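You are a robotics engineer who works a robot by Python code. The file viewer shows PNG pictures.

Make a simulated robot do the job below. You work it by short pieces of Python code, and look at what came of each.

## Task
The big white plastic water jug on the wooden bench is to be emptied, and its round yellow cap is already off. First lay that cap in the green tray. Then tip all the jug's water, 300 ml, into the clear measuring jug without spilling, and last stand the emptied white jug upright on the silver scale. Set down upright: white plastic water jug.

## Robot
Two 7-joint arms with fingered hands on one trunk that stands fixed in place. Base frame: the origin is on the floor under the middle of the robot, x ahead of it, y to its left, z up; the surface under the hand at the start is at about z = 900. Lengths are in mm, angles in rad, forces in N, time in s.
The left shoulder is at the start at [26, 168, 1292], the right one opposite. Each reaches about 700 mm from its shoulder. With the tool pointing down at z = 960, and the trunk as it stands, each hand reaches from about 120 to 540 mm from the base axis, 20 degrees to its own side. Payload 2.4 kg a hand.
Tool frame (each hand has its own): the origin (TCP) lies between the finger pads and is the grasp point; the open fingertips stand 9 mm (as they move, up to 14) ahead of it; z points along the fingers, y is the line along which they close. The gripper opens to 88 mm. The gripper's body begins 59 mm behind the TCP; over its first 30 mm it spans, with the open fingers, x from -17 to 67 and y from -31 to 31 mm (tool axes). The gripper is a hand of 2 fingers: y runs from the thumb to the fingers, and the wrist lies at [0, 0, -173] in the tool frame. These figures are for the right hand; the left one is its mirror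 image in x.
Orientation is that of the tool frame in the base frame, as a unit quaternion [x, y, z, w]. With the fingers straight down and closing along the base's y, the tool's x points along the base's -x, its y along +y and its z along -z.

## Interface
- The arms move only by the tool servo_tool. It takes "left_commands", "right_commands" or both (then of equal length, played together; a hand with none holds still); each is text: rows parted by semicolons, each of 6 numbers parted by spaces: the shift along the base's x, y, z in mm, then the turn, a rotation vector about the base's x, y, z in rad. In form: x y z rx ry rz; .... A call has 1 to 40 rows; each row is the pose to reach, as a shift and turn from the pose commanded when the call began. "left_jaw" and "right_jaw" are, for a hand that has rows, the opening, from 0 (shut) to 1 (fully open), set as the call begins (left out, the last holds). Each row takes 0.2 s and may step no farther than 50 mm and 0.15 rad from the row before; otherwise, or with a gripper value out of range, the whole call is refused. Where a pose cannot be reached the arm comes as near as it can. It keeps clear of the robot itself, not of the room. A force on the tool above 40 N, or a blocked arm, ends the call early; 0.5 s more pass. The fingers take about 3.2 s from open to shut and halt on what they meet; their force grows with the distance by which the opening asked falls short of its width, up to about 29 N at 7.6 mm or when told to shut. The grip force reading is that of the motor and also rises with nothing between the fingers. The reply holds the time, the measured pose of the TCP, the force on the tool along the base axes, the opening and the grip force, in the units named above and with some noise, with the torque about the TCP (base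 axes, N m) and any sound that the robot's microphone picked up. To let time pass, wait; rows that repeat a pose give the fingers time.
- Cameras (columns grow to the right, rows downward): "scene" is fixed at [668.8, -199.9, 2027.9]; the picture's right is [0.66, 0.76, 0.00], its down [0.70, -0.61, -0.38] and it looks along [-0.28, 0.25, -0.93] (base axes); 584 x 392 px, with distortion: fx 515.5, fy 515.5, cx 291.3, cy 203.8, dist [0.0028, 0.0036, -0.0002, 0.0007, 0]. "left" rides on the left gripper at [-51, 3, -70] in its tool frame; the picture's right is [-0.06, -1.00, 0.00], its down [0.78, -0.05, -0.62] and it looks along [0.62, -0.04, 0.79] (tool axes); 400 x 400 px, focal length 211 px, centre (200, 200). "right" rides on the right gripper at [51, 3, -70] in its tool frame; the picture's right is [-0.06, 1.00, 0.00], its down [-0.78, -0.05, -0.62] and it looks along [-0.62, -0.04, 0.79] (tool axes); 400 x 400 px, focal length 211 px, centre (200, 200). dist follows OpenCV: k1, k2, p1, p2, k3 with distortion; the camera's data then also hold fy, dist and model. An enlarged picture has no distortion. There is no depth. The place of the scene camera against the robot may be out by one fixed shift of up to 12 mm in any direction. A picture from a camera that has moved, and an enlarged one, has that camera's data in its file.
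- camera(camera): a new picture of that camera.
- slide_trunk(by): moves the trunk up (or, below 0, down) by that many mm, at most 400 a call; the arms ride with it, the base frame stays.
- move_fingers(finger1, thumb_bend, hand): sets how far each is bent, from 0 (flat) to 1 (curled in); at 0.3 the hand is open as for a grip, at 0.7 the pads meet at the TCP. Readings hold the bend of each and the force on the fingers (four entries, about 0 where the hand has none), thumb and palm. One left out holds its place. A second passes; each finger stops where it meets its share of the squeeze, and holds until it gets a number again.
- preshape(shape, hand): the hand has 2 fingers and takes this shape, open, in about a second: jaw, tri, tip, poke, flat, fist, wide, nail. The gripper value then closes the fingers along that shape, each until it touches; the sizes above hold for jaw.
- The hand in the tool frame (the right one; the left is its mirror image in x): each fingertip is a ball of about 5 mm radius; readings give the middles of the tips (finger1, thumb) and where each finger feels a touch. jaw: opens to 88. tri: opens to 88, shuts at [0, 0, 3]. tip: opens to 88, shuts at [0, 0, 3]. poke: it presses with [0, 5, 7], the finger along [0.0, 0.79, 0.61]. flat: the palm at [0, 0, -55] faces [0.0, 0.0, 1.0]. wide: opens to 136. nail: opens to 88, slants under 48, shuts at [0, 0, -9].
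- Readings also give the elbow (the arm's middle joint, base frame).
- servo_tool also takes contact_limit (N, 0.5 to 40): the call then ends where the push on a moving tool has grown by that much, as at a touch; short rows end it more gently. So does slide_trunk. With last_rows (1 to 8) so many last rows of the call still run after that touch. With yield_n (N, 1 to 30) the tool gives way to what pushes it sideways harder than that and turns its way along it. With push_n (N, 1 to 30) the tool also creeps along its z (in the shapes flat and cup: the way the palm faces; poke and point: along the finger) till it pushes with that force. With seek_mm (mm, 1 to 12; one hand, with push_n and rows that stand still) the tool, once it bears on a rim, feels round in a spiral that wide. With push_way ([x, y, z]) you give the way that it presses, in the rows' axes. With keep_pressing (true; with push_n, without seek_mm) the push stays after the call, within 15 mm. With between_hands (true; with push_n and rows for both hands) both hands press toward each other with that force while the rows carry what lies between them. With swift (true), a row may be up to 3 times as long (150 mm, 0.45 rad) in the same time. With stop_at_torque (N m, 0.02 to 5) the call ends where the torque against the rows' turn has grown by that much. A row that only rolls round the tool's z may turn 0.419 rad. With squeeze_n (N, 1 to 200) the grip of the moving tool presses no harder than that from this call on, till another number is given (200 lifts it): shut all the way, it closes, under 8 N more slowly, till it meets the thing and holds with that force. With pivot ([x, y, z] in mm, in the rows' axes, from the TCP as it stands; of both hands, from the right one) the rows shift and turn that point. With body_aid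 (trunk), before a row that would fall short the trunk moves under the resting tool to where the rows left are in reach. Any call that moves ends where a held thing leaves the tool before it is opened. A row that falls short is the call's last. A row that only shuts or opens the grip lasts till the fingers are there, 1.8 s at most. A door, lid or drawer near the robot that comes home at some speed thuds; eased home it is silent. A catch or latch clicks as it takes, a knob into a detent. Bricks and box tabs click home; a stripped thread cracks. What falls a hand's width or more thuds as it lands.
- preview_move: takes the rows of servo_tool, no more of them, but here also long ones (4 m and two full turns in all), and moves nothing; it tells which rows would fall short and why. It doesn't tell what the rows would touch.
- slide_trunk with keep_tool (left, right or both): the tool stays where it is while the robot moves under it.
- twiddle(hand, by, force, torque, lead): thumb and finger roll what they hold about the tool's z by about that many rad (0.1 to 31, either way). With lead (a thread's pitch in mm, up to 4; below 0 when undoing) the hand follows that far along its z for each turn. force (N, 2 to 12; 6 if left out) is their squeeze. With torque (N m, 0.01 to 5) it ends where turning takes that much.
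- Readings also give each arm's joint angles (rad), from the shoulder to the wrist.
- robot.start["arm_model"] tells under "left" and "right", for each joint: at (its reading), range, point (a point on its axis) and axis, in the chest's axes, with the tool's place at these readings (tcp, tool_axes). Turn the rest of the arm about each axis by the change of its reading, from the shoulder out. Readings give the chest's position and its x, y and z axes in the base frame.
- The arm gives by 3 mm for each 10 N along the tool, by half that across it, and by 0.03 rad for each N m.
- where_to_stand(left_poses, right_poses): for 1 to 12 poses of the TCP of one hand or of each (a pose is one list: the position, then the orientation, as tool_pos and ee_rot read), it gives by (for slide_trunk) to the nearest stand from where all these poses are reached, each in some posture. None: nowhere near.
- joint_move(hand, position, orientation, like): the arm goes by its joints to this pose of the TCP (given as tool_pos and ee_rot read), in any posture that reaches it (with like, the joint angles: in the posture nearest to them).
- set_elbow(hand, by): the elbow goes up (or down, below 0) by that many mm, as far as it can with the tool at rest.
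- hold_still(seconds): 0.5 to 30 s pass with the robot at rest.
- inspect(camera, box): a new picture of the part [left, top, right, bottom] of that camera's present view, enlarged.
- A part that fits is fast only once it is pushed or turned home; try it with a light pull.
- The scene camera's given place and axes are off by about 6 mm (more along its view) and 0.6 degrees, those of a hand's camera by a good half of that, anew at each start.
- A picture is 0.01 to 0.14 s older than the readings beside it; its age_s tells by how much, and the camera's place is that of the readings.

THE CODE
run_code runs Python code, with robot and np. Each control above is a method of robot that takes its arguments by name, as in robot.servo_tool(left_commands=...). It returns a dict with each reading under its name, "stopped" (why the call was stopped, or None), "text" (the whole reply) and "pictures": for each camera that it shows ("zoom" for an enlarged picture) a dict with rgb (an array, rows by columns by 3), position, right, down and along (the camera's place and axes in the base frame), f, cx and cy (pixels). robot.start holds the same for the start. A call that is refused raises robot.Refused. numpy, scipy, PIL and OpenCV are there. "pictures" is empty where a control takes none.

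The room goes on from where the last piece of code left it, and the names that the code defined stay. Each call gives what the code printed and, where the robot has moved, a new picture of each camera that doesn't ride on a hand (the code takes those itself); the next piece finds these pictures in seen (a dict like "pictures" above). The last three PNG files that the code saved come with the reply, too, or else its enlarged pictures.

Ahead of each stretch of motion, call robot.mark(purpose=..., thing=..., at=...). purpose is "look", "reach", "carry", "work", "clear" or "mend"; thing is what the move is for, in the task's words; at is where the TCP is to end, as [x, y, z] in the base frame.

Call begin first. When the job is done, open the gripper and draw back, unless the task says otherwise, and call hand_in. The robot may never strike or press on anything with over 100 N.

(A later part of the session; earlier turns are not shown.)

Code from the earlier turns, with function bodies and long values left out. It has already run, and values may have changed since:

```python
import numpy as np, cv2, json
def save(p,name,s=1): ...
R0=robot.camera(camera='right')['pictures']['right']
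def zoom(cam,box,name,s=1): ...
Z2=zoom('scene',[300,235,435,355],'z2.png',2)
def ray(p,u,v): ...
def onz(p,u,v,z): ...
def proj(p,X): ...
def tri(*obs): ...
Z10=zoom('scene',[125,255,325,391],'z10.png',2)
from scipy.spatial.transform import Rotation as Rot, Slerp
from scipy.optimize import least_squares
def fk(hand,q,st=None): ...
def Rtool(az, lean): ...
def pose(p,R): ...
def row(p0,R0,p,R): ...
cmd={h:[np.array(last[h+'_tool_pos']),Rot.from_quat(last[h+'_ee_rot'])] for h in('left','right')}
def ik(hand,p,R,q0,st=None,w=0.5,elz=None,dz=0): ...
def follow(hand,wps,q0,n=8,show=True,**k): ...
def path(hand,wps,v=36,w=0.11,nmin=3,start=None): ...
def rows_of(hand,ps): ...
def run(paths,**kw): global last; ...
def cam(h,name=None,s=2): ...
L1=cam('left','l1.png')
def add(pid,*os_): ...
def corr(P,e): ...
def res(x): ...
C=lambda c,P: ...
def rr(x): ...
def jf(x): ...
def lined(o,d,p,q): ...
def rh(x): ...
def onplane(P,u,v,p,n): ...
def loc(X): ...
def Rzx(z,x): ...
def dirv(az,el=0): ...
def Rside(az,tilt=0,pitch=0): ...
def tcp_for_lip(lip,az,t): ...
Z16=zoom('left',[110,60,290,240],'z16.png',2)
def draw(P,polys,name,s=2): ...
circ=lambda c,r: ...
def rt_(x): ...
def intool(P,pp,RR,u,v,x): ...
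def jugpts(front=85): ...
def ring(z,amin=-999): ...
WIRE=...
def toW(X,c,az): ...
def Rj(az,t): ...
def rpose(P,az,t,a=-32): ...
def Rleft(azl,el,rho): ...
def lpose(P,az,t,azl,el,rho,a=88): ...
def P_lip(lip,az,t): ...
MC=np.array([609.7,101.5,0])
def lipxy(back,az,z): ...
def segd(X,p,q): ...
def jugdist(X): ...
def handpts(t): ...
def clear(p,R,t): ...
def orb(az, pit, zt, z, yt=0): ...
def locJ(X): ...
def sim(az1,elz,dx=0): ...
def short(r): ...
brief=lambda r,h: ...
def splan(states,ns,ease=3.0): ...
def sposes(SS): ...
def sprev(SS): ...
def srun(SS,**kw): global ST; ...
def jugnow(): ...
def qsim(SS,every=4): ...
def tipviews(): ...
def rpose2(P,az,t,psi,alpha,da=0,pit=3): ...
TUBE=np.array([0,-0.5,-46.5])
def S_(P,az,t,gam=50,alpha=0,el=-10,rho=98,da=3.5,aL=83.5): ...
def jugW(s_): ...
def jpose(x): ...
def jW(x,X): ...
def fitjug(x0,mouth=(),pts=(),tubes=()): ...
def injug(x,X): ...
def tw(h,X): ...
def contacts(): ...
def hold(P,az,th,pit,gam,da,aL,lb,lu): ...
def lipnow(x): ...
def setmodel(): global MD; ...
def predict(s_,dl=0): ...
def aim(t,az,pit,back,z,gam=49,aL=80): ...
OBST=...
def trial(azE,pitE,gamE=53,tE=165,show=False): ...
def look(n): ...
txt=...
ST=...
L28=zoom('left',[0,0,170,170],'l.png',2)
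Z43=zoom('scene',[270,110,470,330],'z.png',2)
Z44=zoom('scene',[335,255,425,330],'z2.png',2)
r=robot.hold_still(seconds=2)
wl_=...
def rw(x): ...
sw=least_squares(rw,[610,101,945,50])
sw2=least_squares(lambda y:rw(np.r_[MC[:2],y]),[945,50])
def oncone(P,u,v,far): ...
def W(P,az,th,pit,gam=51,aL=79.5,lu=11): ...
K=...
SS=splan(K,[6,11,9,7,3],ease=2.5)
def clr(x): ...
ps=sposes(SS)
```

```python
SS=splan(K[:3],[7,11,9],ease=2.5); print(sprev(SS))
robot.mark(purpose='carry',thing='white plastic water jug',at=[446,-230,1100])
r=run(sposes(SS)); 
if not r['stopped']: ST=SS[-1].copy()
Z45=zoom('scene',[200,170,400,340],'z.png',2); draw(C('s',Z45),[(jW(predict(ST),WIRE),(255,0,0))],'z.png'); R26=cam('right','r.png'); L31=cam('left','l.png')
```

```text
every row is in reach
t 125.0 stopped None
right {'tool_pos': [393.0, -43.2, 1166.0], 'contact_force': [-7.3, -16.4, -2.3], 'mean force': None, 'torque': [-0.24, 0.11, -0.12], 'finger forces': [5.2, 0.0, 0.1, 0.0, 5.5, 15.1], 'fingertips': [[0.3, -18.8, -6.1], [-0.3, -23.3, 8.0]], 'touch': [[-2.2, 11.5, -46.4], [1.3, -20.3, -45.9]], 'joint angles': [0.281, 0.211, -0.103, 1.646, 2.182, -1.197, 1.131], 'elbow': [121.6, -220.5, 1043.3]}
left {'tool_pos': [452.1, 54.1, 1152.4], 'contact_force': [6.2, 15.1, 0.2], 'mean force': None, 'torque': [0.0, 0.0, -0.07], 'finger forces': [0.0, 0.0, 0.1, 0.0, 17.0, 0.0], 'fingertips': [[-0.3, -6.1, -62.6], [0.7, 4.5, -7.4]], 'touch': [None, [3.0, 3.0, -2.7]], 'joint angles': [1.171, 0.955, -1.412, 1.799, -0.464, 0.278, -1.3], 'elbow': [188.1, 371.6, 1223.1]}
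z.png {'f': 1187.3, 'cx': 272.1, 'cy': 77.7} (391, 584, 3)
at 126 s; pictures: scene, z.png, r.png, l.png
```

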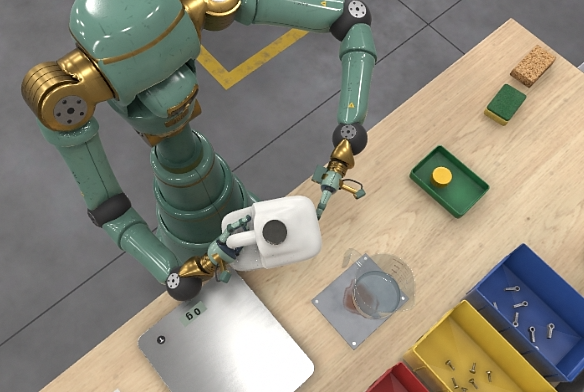

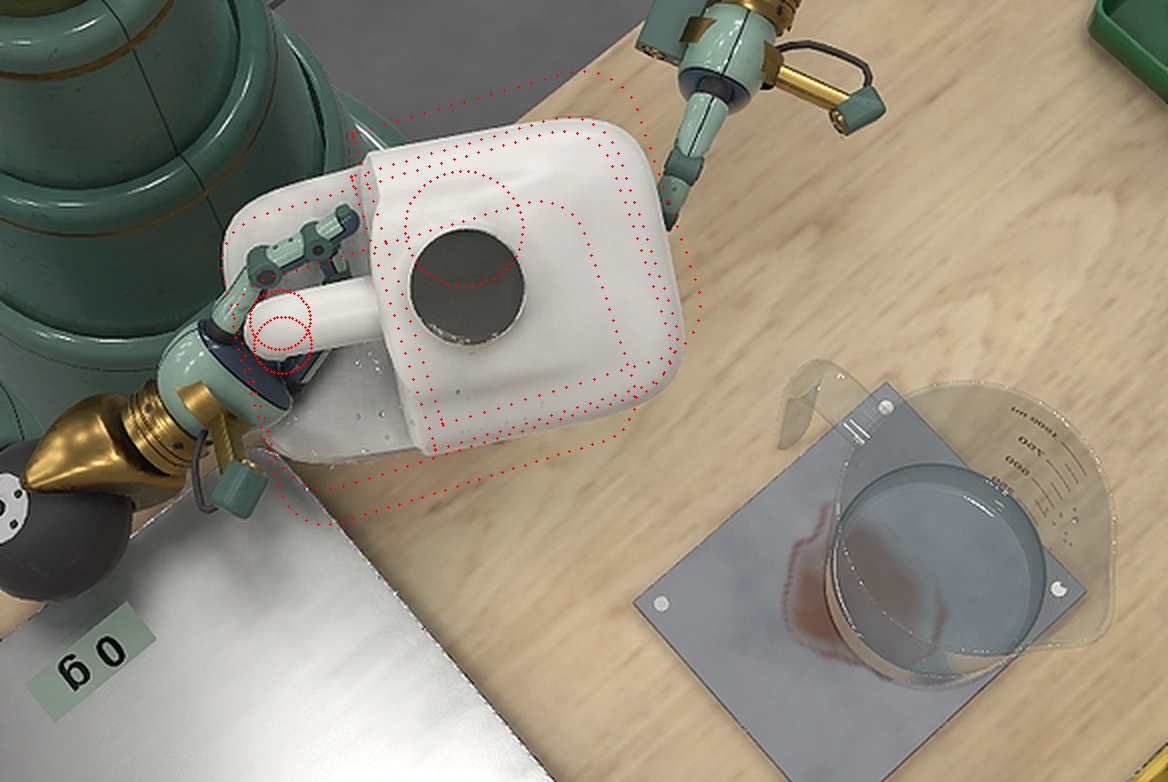

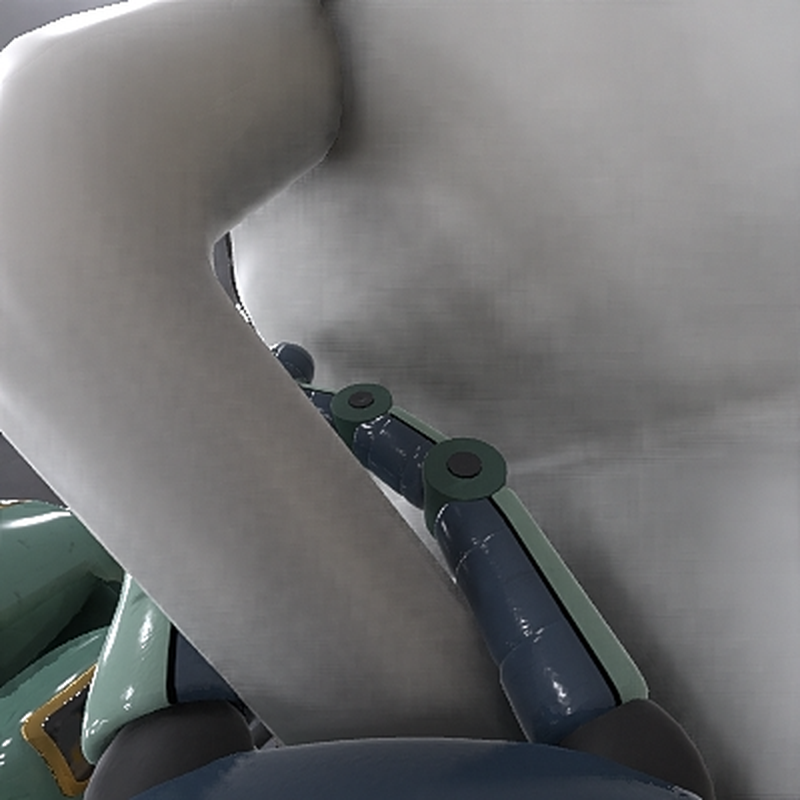

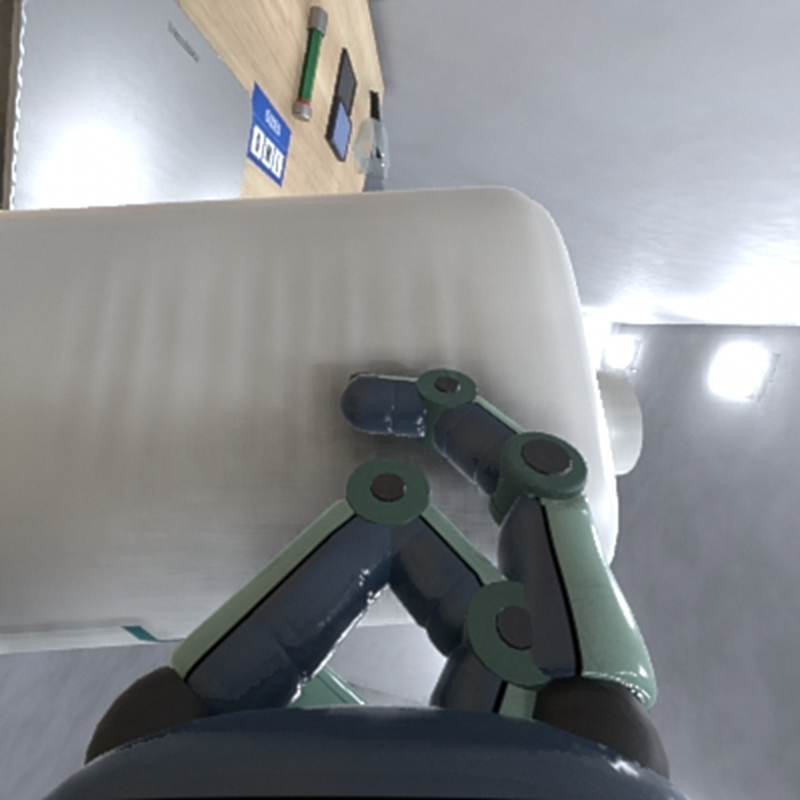

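```python
XJ=fitjug(np.r_[ST[:3],64,18,0],mouth=[('s',Z45,[(409,287),(467,228),(526,286),(468,345)]),('l',L31,[(625,373),(638,400),(641,440),(630,470)])],pts=[('s',Z45,(367,154),[-23,57,1107]),('s',Z45,(426,455),[-23,-57,1107])],tubes=[('r',R26,[(60,490),(150,595),(240,695),(290,365),(380,485),(450,580)])])
contacts(); setmodel()
thE=MD['lag']-4; pE=-MD['dp']
K=[W([452,-160,1126],59,thE+3,pE),W([478,-214,1100],56,thE,pE,52)]
SS=splan(K,[9,5],ease=2.5); txt=sprev(SS); print(txt, jW(predict(SS[-1]),ring(900))[:,2].min()); qsim(SS,7)
```

```text
fit [ 420.1  -23.8 1156.1   62.1   17.8    1.6] rms 0.45
left contact [  83.059   10.934 1057.361] right [array([ -63.009,   -8.189, 1044.635]), array([ -79.672,    9.713, 1065.265])] ring [ -69.524   -2.131 1052.984]
{'daz': np.float64(-1.8618713852545667), 'lag': np.float64(34.2354036057706), 'dp': np.float64(1.579415026937875), 'ringJ': array([ -69.524,   -2.131, 1052.984]), 'off': array([-70.887,  -2.478,  -1.625])}
every row is in reach 939.5458439853237
right 36 [ 0.42  0.37  0.05  1.3   2.27 -1.55  0.82] e0.0 [ 147. -266. 1071.]
right 30 [ 0.71  0.47  0.03  0.65  2.21 -1.85  0.48] e0.0 [ 199. -289. 1124.]
left 36 [ 1.29  0.52 -1.56  1.51 -0.5   0.2  -1.23] e0.0 [ 262.  280. 1219.]
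left 30 [ 1.2   0.09 -1.43  0.9  -0.49  0.44 -1.39] e0.0 [ 278.  166. 1192.]
at 127 s; pictures: scene
```

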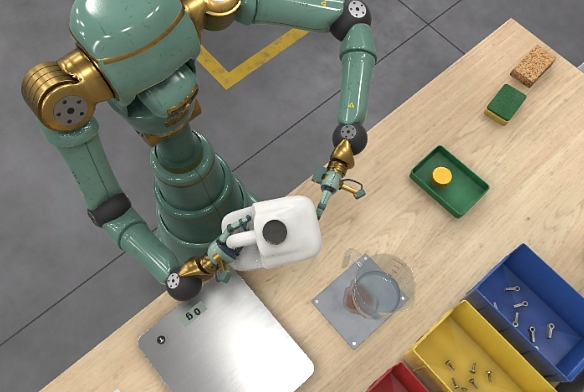

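```python
K=[W([448,-155,1126],57,thE+3,pE),W([472,-210,1100],54,thE,pE,53)]
SS=splan(K,[9,5],ease=2.5)
txt=sprev(np.r_[SS,[W([472,-210,1070],54,thE,pE,53)],[W([472,-210,1080],54,0,pE,53)]]); print(txt)
if txt.startswith('every'):
    r=run(sposes(SS)); 
    if not r['stopped']: ST=SS[-1].copy()
Z46=zoom('scene',[130,225,330,391],'z.png',2); draw(C('s',Z46),[(jW(predict(ST),WIRE),(255,0,0))],'z.png'); R27=cam('right','r.png'); L32=cam('left','l.png')
```

```text
every row is in reach
t 130.0 stopped None
right {'tool_pos': [439.3, -225.7, 1111.9], 'contact_force': [-9.6, -13.4, -3.1], 'mean force': None, 'torque': [-0.14, 0.16, -0.3], 'finger forces': [3.6, 0.0, 0.1, 0.0, 5.6, 13.0], 'fingertips': [[0.6, -18.7, -3.4], [-0.3, -23.3, 8.0]], 'touch': [[-2.2, 9.1, -44.1], [1.3, -19.6, -48.6]], 'joint angles': [0.585, 0.461, 0.086, 0.848, 2.229, -1.765, 0.546], 'elbow': [178.5, -290.3, 1103.9]}
left {'tool_pos': [522.3, -145.5, 1107.3], 'contact_force': [9.2, 13.1, -0.7], 'mean force': None, 'torque': [0.06, -0.04, -0.08], 'finger forces': [0.0, 0.1, 0.0, 0.1, 16.5, 0.0], 'fingertips': [[-0.3, -6.1, -62.6], [0.7, 4.5, -7.4]], 'touch': [None, [3.5, 3.5, -0.6]], 'joint angles': [1.213, 0.136, -1.452, 0.942, -0.468, 0.445, -1.4], 'elbow': [276.6, 179.3, 1195.3]}
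z.png {'f': 1216.1, 'cx': 436.5, 'cy': -50.2} (391, 584, 3)
at 131 s; pictures: scene, z.png, r.png, l.png
```

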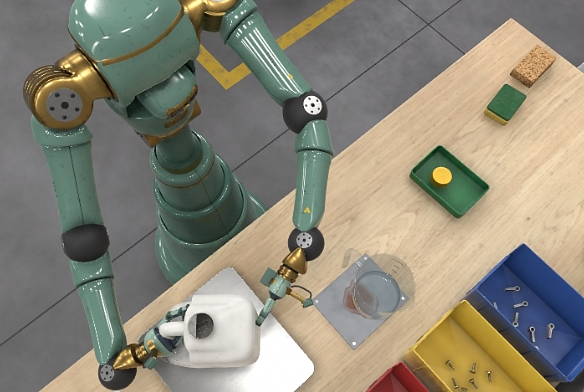

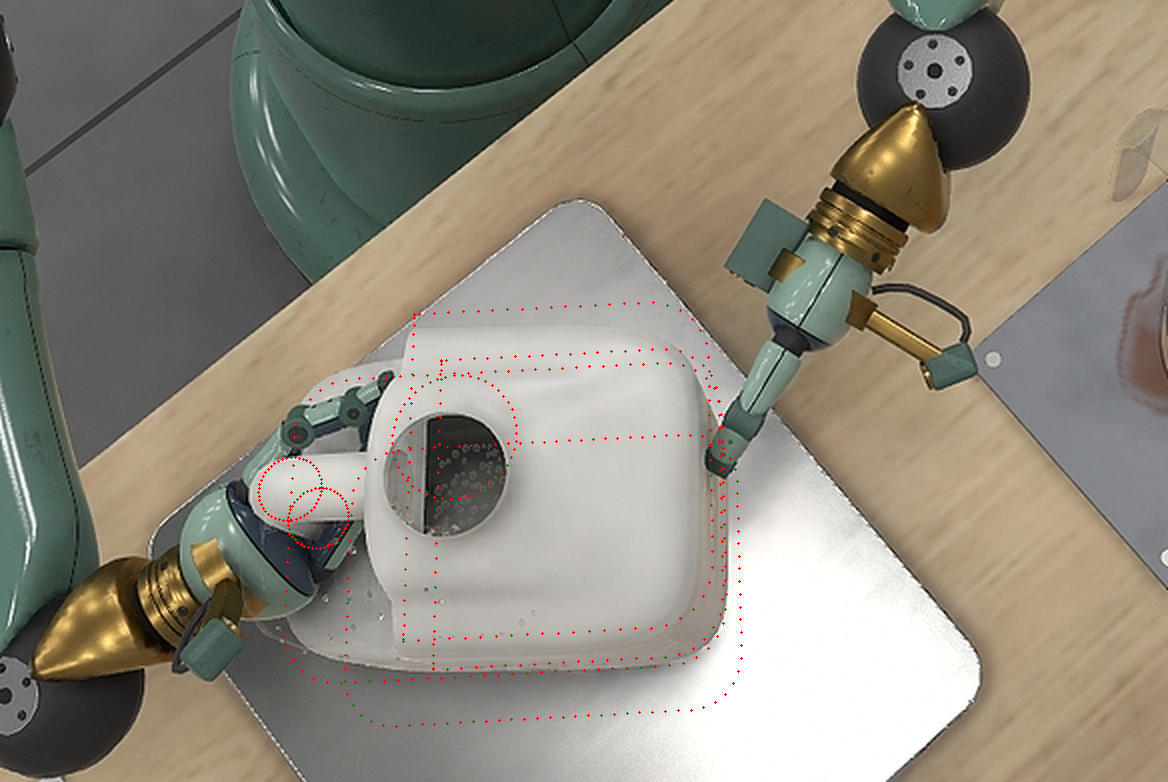

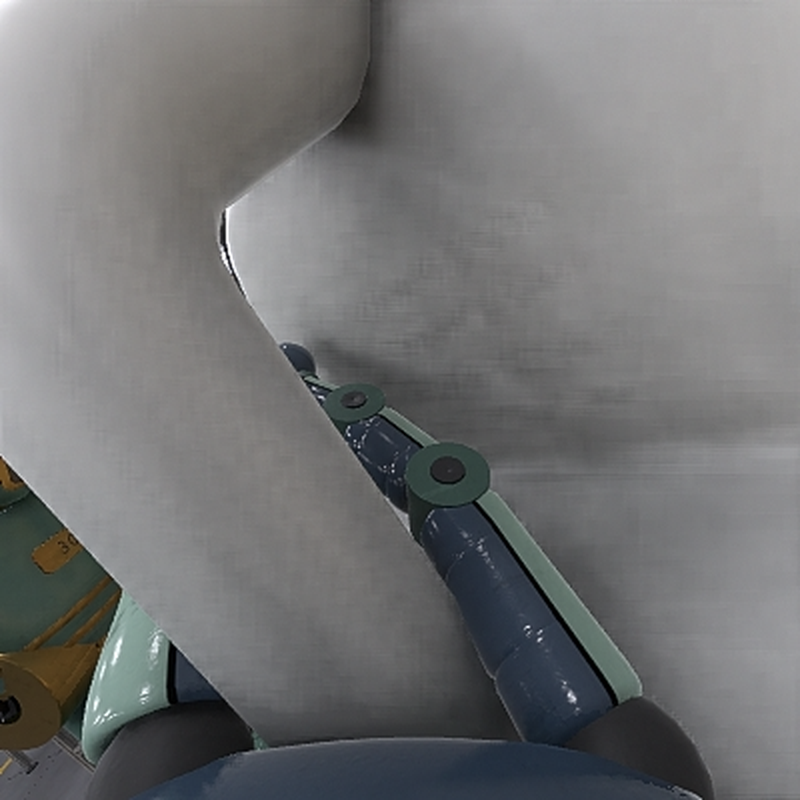

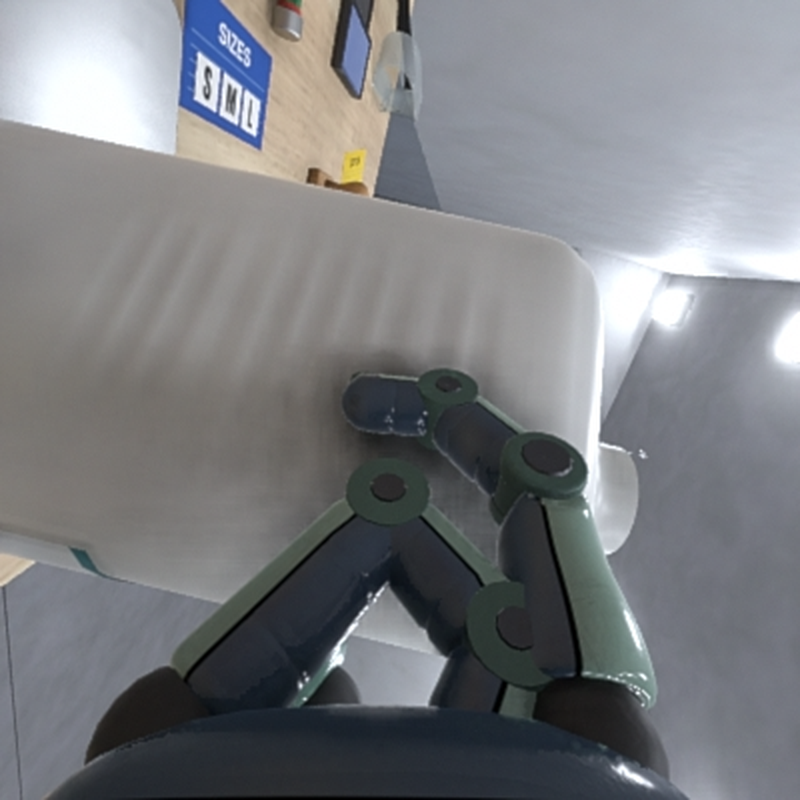

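```python
XJ=fitjug(np.r_[ST[:3],52,2,0],mouth=[('s',Z46,[(383,474),(446,412),(509,474),(446,537)]),('l',L32,[(625,452),(637,480),(632,520),(615,549)])],pts=[('s',Z46,(407,330),[-23,57,1107]),('s',Z46,(395,656),[-23,-57,1107])],tubes=[('r',R27,[(60,520),(150,622),(240,722),(270,335),(380,490),(420,545)])])
contacts(); setmodel(); bz=jW(XJ,ring(900))[:,2]; print(bz.min(),bz.max())
draw(C('s',Z46),[(jW(XJ,WIRE),(255,0,0))],'z.png')
```

```text
fit [ 472.7 -216.  1108.4   50.7    2.6    0.5] rms 0.2
left contact [  83.369    9.274 1060.974] right [array([ -60.004,   -5.736, 1047.044]), array([ -79.836,    9.514, 1062.22 ])] ring [ -67.361   -1.641 1052.689]
{'daz': np.float64(-3.253038778232863), 'lag': np.float64(27.638981617290995), 'dp': np.float64(2.1034472311560664), 'ringJ': array([ -67.361,   -1.641, 1052.689]), 'off': array([-71.927,  -1.42 ,  -0.902])}
940.781620733972 947.3071877343284
at 131 s; pictures: z.png
```

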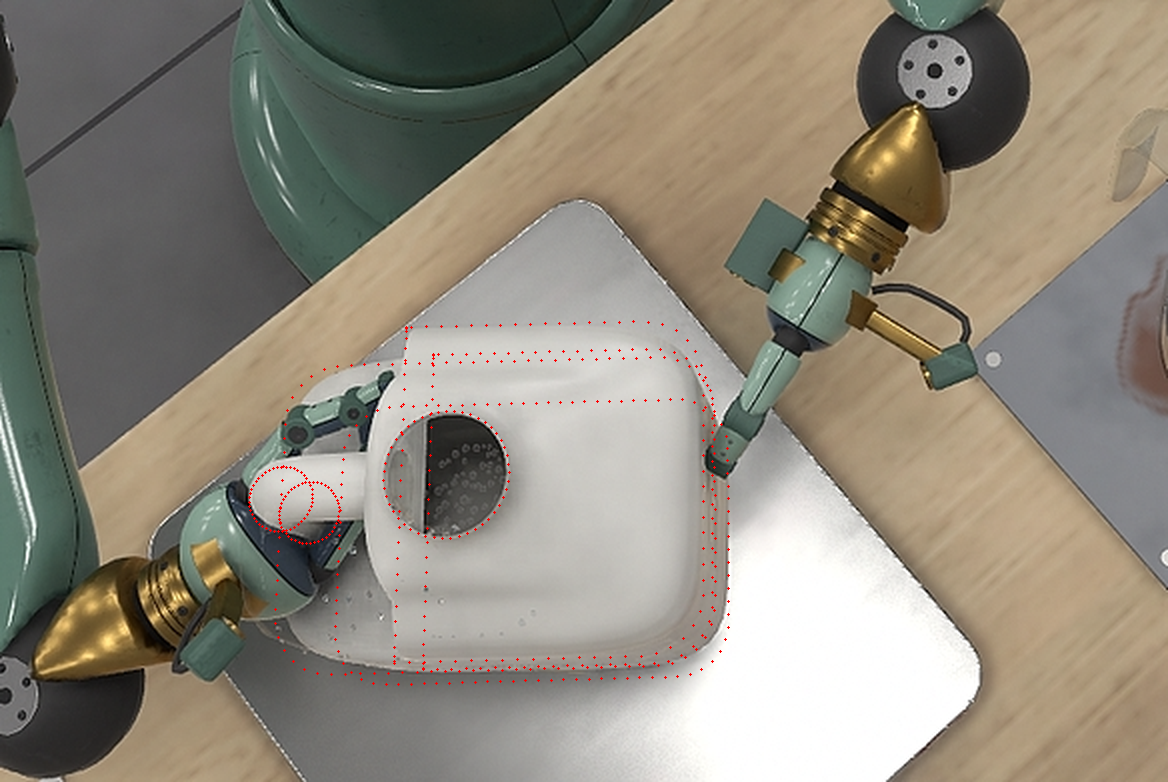

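```python
robot.mark(purpose='carry',thing='white plastic water jug',at=[439,-226,1090])
SS=splan([W([472,-210,1079],54,thE-4,pE-0.4,53)],[8],ease=3.5)
r=run(sposes(SS))
if not r['stopped']: ST=SS[-1].copy()
print(np.add(r['right_contact_force'],r['left_contact_force']))
```

```text
t 133.4 stopped None
right {'tool_pos': [440.1, -227.5, 1089.4], 'contact_force': [-8.2, -11.5, 1.1], 'mean force': None, 'torque': [-0.26, 0.13, -0.28], 'finger forces': [7.7, 0.0, 0.1, 0.0, 10.0, 11.9], 'fingertips': [[0.0, -18.6, -2.2], [-0.3, -23.3, 8.0]], 'touch': [[-1.0, 6.8, -43.9], [1.0, -18.5, -48.4]], 'joint angles': [0.668, 0.457, 0.045, 0.646, 2.166, -1.852, 0.363], 'elbow': [191.1, -285.2, 1115.3]}
left {'tool_pos': [520.2, -145.9, 1085.8], 'contact_force': [8.5, 12.8, 1.2], 'mean force': None, 'torque': [0.01, -0.03, -0.05], 'finger forces': [0.0, 0.1, 0.0, 0.0, 15.1, 0.0], 'fingertips': [[-0.3, -6.1, -62.6], [-0.3, 2.1, -6.2]], 'touch': [None, [2.4, 1.9, -1.3]], 'joint angles': [1.162, 0.103, -1.417, 0.873, -0.473, 0.478, -1.464], 'elbow': [273.4, 168.9, 1182.7]}
[0.3 1.3 2.3]
at 133 s; pictures: scene
```

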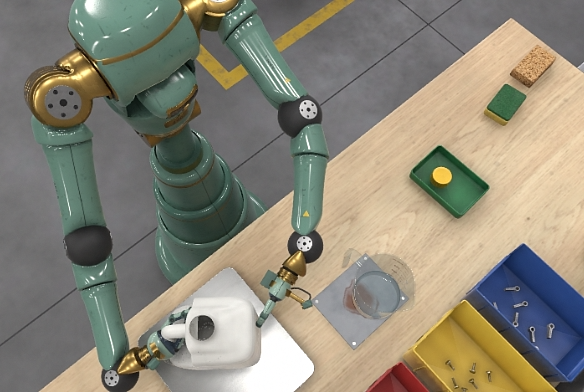

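```python
robot.mark(purpose='clear',thing='white plastic water jug',at=[340,-350,1160])
Pj=ST[:3].copy(); aj=dirv(51)
ring0=tw('right',TUBE)
def rrel(back,azh,roll,up): 
    Rr=Rzx(dirv(azh,3),[0,0,1])*Rot.from_euler('z',roll,degrees=True); return (ring0-back*aj+[0,0,up]-Rr.apply(TUBE),Rr)
print(cmd['right'][1].apply([0,0,1]),cmd['right'][0]+cmd['right'][1].apply(TUBE)-ring0)
s1=ST.copy(); s1[7]=-3; s1[8]=96; s1[2]+=1; h1=hold(s1[:3],*s1[3:])
s2=s1.copy(); s2[8]=125; s2[2]+=8; h2=hold(s2[:3],*s2[3:]); h2=(h2[0],(h2[1][0]+[-18,12,0],h2[1][1]))
pr=path('right',[h1[0],rrel(15,70,16,6)],v=4,w=0.08); pl=path('left',[h1[1],h2[1]],v=9)
print(len(pr),len(pl))
r=run({'right':pr,'left':pl},right_jaw=0.6)
Z47=zoom('scene',[120,260,300,391],'z.png',2); R28=cam('right','r.png')
```

```text
[0.151 0.942 0.301] [0.559 7.566 0.776]
10 9
t 136.8 stopped None
right {'tool_pos': [438.4, -238.1, 1086.2], 'contact_force': [-0.3, -0.7, 0.7], 'mean force': None, 'torque': [0.01, -0.04, -0.03], 'finger forces': [67.0, 0.0, 0.1, 0.1, 9.5, 1.1], 'fingertips': [[-0.4, -13.4, -43.0], [-0.8, 2.6, -7.3]], 'touch': [[0.3, -14.9, -45.0], [2.2, 6.6, -2.5]], 'joint angles': [0.442, 0.529, 0.124, 1.084, 2.051, -1.562, 0.309], 'elbow': [146.4, -307.1, 1094.9]}
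left {'tool_pos': [523.9, -100.5, 1097.0], 'contact_force': [0.1, -0.9, 0.3], 'mean force': None, 'torque': [-0.02, -0.06, 0.01], 'finger forces': [0.0, 0.1, 0.0, 0.0, 0.0, 0.1], 'fingertips': [[0.2, -7.1, -63.5], [0.0, -9.4, -4.1]], 'touch': None, 'joint angles': [1.176, 0.243, -1.405, 0.972, -0.475, 0.534, -1.438], 'elbow': [273.9, 204.2, 1186.4]}
z.png {'f': 1540.4, 'cx': 535.0, 'cy': -168.0} (391, 584, 3)
at 137 s; pictures: scene, z.png, r.png
```

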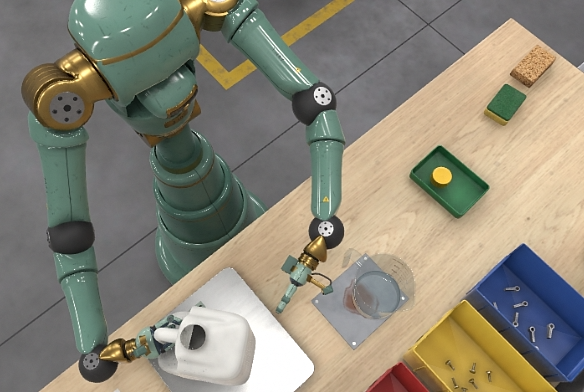

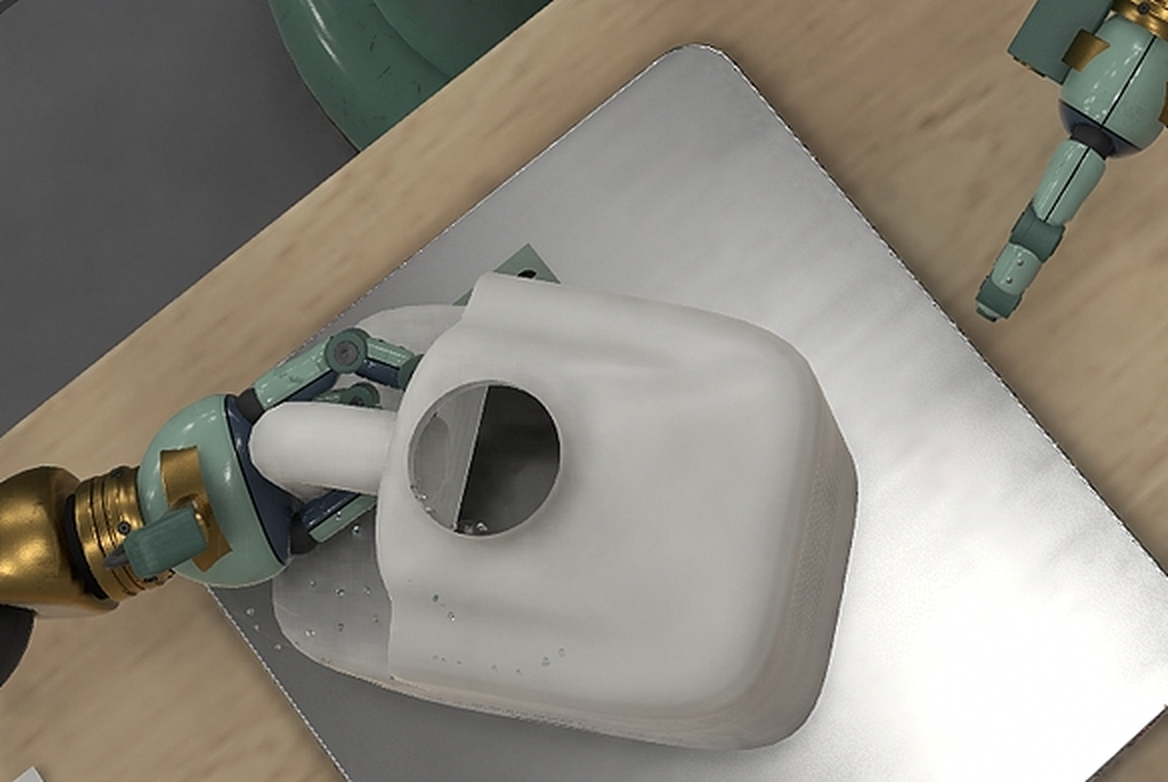

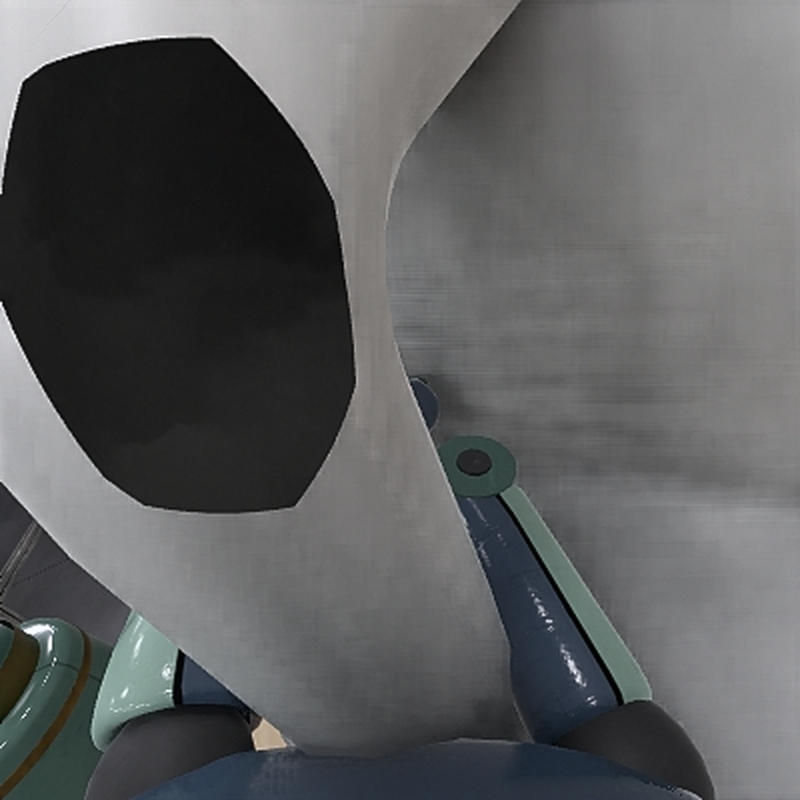

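```python
r=robot.move_fingers(finger1=0.86,thumb_bend=0.3,hand='right'); last=r; short(r); print(r['right_shape'],r['right_bend'])
Z48=zoom('scene',[120,260,300,391],'z.png',2); R29=cam('right','r.png'); L33=cam('left','l.png')
```

```text
t 140.0 stopped None
right {'tool_pos': [438.9, -238.1, 1085.9], 'contact_force': [0.2, -0.4, -0.2], 'mean force': [-0.02, -0.29, 0.1], 'torque': [0.02, -0.02, -0.01], 'finger forces': [0.1, 0.1, 0.1, 0.0, 0.0, 0.1], 'fingertips': [[-0.2, -15.5, -16.1], [0.1, -50.0, 3.8]], 'touch': None, 'joint angles': [0.442, 0.529, 0.122, 1.086, 2.049, -1.56, 0.312], 'elbow': [146.4, -307.1, 1094.9]}
left {'tool_pos': [524.2, -100.8, 1096.8], 'contact_force': [-1.0, -0.6, -0.2], 'mean force': [-0.08, 0.1, -0.23], 'torque': [-0.02, -0.01, 0.0], 'finger forces': [0.0, 0.0, 0.0, 0.1, 0.0, 0.0], 'fingertips': [[0.2, -7.1, -63.5], [0.0, -9.4, -5.8]], 'touch': None, 'joint angles': [1.176, 0.243, -1.405, 0.974, -0.475, 0.534, -1.436], 'elbow': [272.5, 209.1, 1190.2]}
fingers [0.9, 0.31]
z.png {'f': 1540.4, 'cx': 535.0, 'cy': -168.0} (391, 584, 3)
at 141 s; pictures: scene, z.png, r.png, l.png
```

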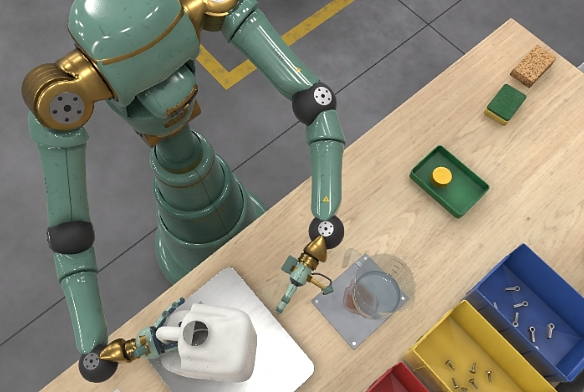

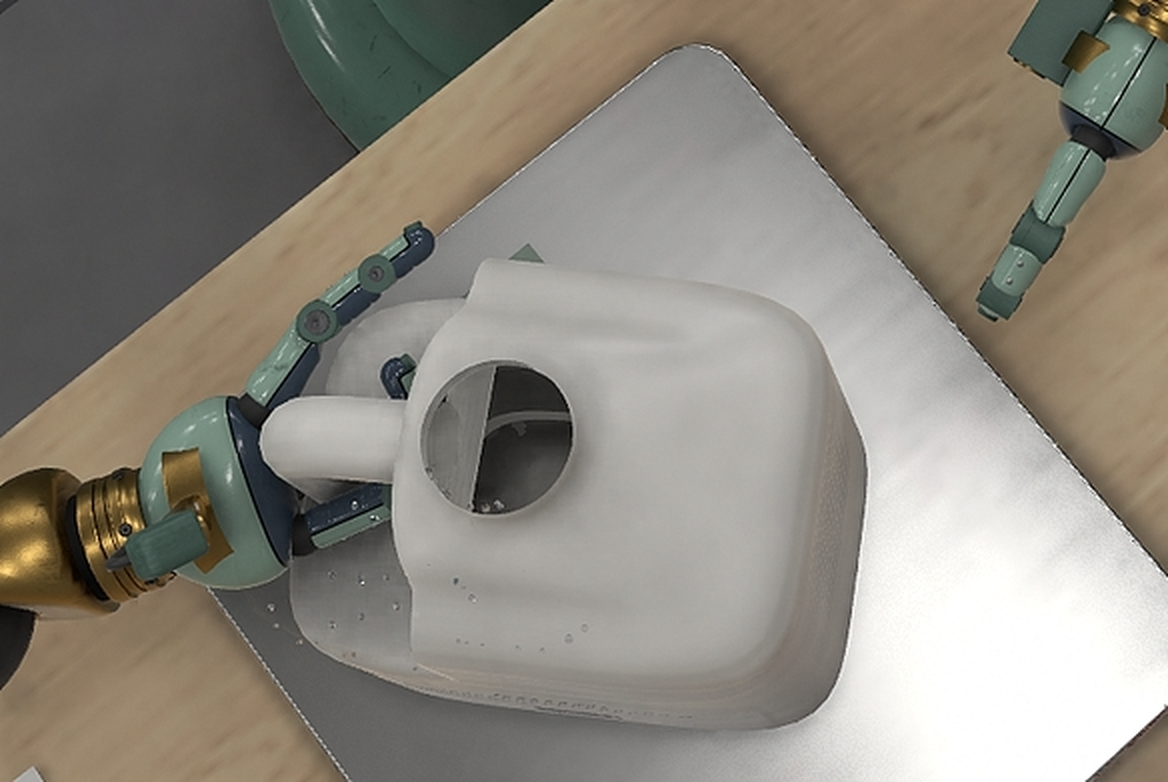

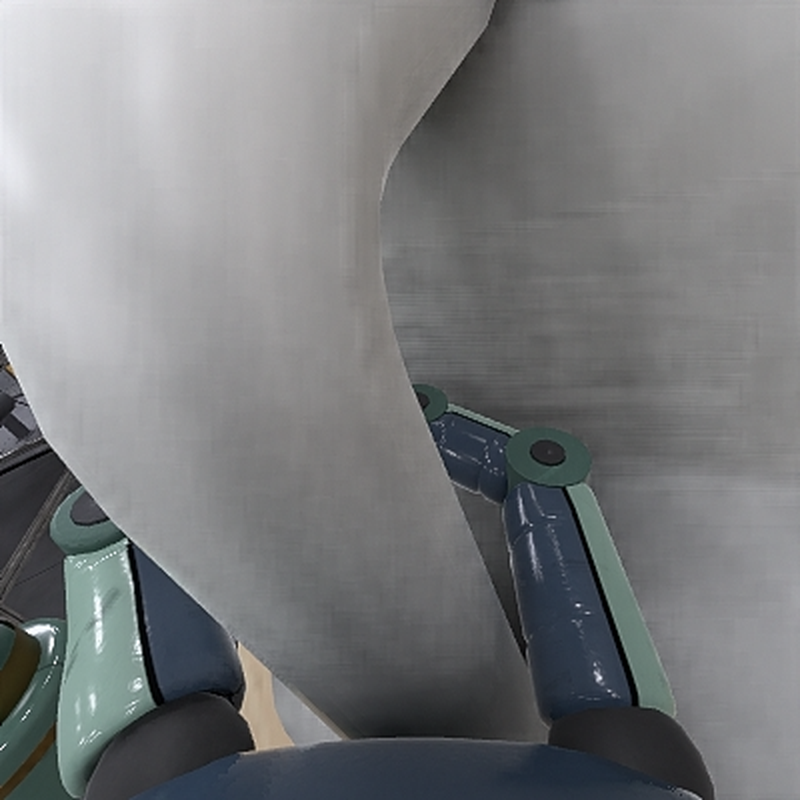

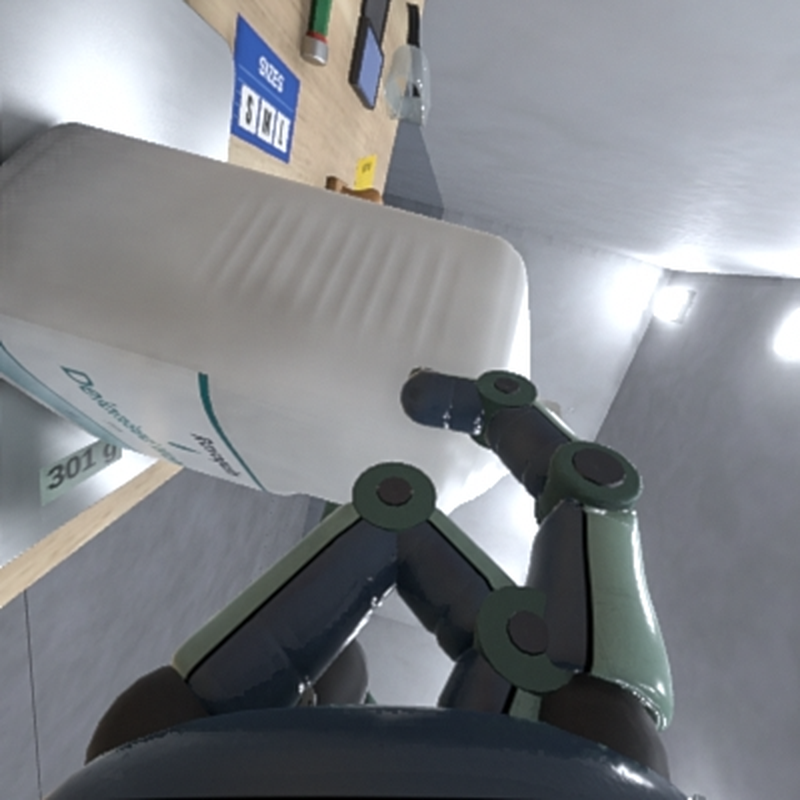

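```python
r=robot.move_fingers(finger1=0.76,hand='right'); last=r; short(r); print(r['right_shape'],r['right_bend'])
Z49=zoom('scene',[120,260,300,391],'z.png',2)
m=onz(C('s',Z48),499/2,438/2,1153.7+24); kA=onz(C('s',Z48),483/2,260/2,1107+24); kB=onz(C('s',Z48),412/2,655/2,1107+24); yaw=np.degrees(np.arctan2(*(kB-kA)[1::-1]))+90; print(m,yaw)
JC=np.r_[m[:2],24]; JA=yaw
p,R=np.array(last['right_tool_pos']),Rot.from_quat(last['right_ee_rot']); rz=tw('right',TUBE)[2]; TB=toW([-70,0,rz-24],JC,JA); print('tube in tool',R.inv().apply(TB-p),'T button',locJ([382,-306,925]))
draw(C('s',Z49),[(toW(WIRE,JC,JA),(255,0,0))],'z.png')
```

```text
t 145.9 stopped None
right {'tool_pos': [438.6, -238.4, 1085.8], 'contact_force': [0.2, -0.7, -0.8], 'mean force': [-0.41, -0.28, 0.19], 'torque': [-0.05, 0.01, 0.0], 'finger forces': [0.8, 0.0, 0.1, 0.0, 0.1, 0.1], 'fingertips': [[0.0, 1.0, -1.5], [0.1, -50.0, 3.8]], 'touch': [[3.2, 3.6, 3.2], None], 'joint angles': [0.442, 0.531, 0.122, 1.084, 2.049, -1.56, 0.312], 'elbow': [146.4, -307.1, 1094.9]}
left {'tool_pos': [524.1, -100.8, 1096.9], 'contact_force': [-0.3, 0.3, 0.2], 'mean force': [-0.15, 0.0, 0.06], 'torque': [0.0, -0.04, 0.01], 'finger forces': [0.0, 0.0, 0.1, 0.0, 0.0, 0.0], 'fingertips': [[0.2, -7.1, -63.5], [-0.6, -7.0, -5.0]], 'touch': None, 'joint angles': [1.176, 0.243, -1.405, 0.972, -0.475, 0.534, -1.438], 'elbow': [274.1, 205.1, 1187.1]}
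fingers [0.74, 0.32]
z.png {'f': 1540.4, 'cx': 535.0, 'cy': -168.0} (391, 584, 3)
[ 476.455 -232.384 1177.7  ] 43.05940191850084
tube in tool [  0.418   1.51  -43.884] T button [-119.275   10.703  901.   ]
at 146 s; pictures: scene, z.png
```

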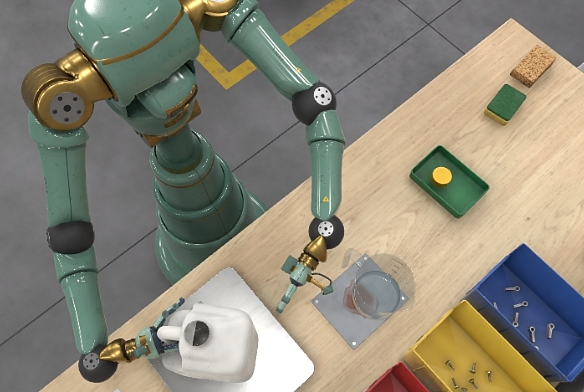

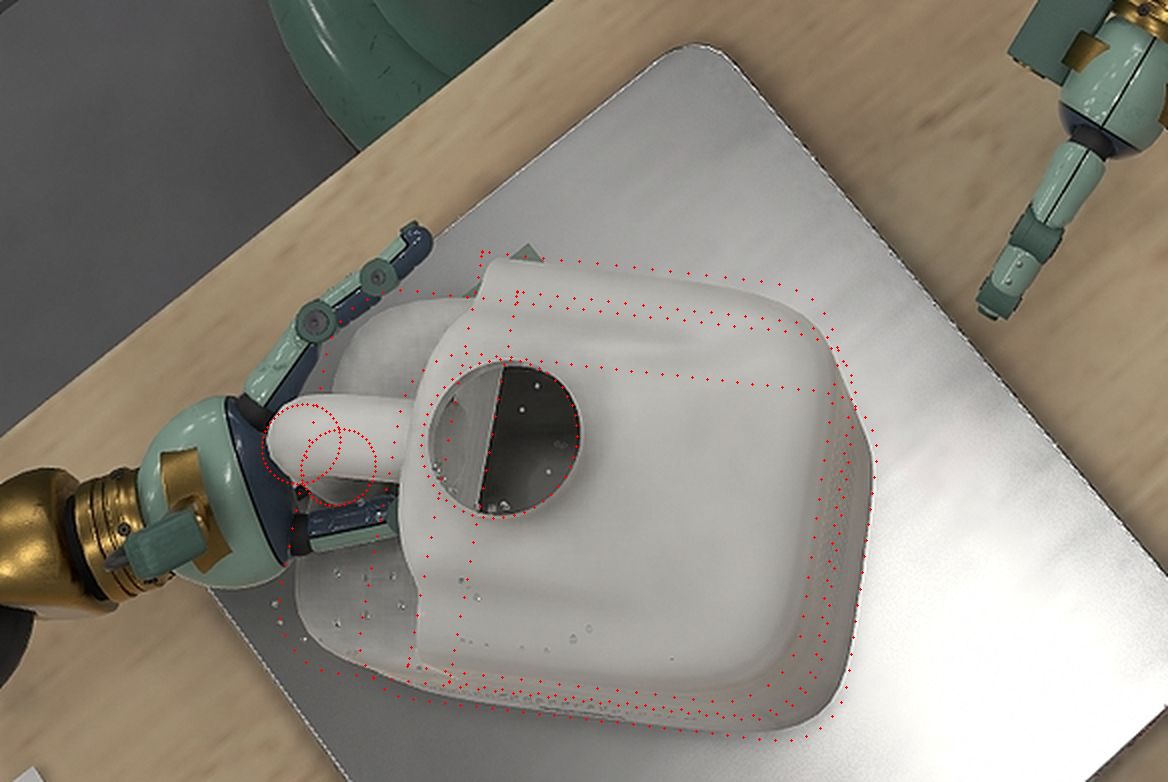

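```python
pc,Rc=cmd['right']; zh=dirv(70); yh=dirv(-20)
def out(ty,tz,up): return (pc-(ty-0)*yh-(tz+42)*zh+[0,0,up],Rc)
pr=path('right',[out(-15,-24,2),out(-23,0,4),out(-24,32,9)],v=9)[:-2]
pr2=path('right',[(out(-10,85,55)[0],Rzx(dirv(62,-8),[0,0,1])*Rot.from_euler('z',12,degrees=True))],v=12,start=list(pr[-1]))[2:]
pr=pr+pr2
pl=path('left',[([435,20,1175],Rleft(-60,-12,98))],v=14)
print(len(pr),len(pl),[round(np.linalg.norm(b[0]-a[0])) for a,b in zip(pr,pr[1:])])
print(robot.preview_move(right_commands=rows_of('right',pr))['text'],robot.preview_move(left_commands=rows_of('left',pl))['text'])
robot.mark(purpose='clear',thing='white plastic water jug',at=[float(x) for x in pr[-1][0].round()])
r=run({'right':pr,'left':pl})
if not r['stopped']:
    r=robot.preshape(shape='jaw',hand='right'); r=robot.preshape(shape='jaw',hand='left'); last=r; short(r)
Z50=zoom('scene',[120,250,330,391],'z.png',2); Z51=zoom('scene',[355,250,425,315],'z2.png',2); L34=cam('left','l.png')
```

```text
19 16 [4, 7, 8, 8, 8, 8, 8, 8, 8, 7, 16, 11, 11, 11, 11, 9, 5, 2]
every row is in reach
right fingertips at the last pose, as now bent (base frame): [[404.0, -361.0, 1140.0], [365.0, -335.0, 1149.0]] every row is in reach
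left fingertips at the last pose, as now bent (base frame): [[405.0, 73.0, 1194.0], [434.0, 23.0, 1183.0]]
t 154.2 stopped None
right {'tool_pos': [406.7, -361.4, 1139.9], 'contact_force': [-0.1, 0.4, 0.7], 'mean force': None, 'torque': [0.0, -0.02, 0.02], 'finger forces': [0.0, 0.0, 0.1, 0.0, 0.0, 0.1], 'fingertips': [[-0.1, -1.8, -0.5], [0.1, -50.0, 3.8]], 'touch': None, 'joint angles': [0.394, 0.85, 0.243, 1.096, 2.087, -1.621, 0.387], 'elbow': [112.9, -376.3, 1137.7]}
left {'tool_pos': [434.4, 20.9, 1175.1], 'contact_force': [-0.3, 0.4, 0.9], 'mean force': None, 'torque': [0.0, -0.04, 0.0], 'finger forces': [0.0, 0.0, 0.1, 0.1, 0.1, 0.0], 'fingertips': [[0.2, -7.1, -63.5], [-0.4, -8.7, -3.8]], 'touch': None, 'joint angles': [1.497, 0.932, -1.756, 1.984, -0.475, -0.026, -1.114], 'elbow': [207.7, 368.5, 1269.9]}
t 156.1 stopped None
right {'tool_pos': [406.7, -361.3, 1139.8], 'contact_force': [-0.4, 0.2, -0.3], 'mean force': None, 'torque': [0.0, -0.02, -0.03], 'finger forces': [0.0, 0.0, 0.0, 0.0, 0.0, 0.1], 'fingertips': [[-0.4, 48.4, 3.1], [0.1, -50.0, 3.8]], 'touch': None, 'joint angles': [0.394, 0.848, 0.243, 1.096, 2.087, -1.621, 0.386], 'elbow': [112.9, -376.3, 1137.7]}
left {'tool_pos': [434.4, 20.9, 1175.2], 'contact_force': [-0.8, 0.4, -0.2], 'mean force': None, 'torque': [0.0, 0.0, 0.03], 'finger forces': [0.0, 0.1, 0.0, 0.0, 0.0, 0.1], 'fingertips': [[0.0, 45.2, 5.6], [-0.2, -54.8, 0.3]], 'touch': None, 'joint angles': [1.497, 0.932, -1.756, 1.984, -0.475, -0.026, -1.114], 'elbow': [207.7, 368.5, 1269.9]}
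z.png {'f': 1431.7, 'cx': 476.2, 'cy': -128.5} (391, 584, 3)
z2.png {'f': 3102.6, 'cx': -301.6, 'cy': -277.8} (391, 584, 3)
at 157 s; pictures: scene, z.png, z2.png, l.png
```

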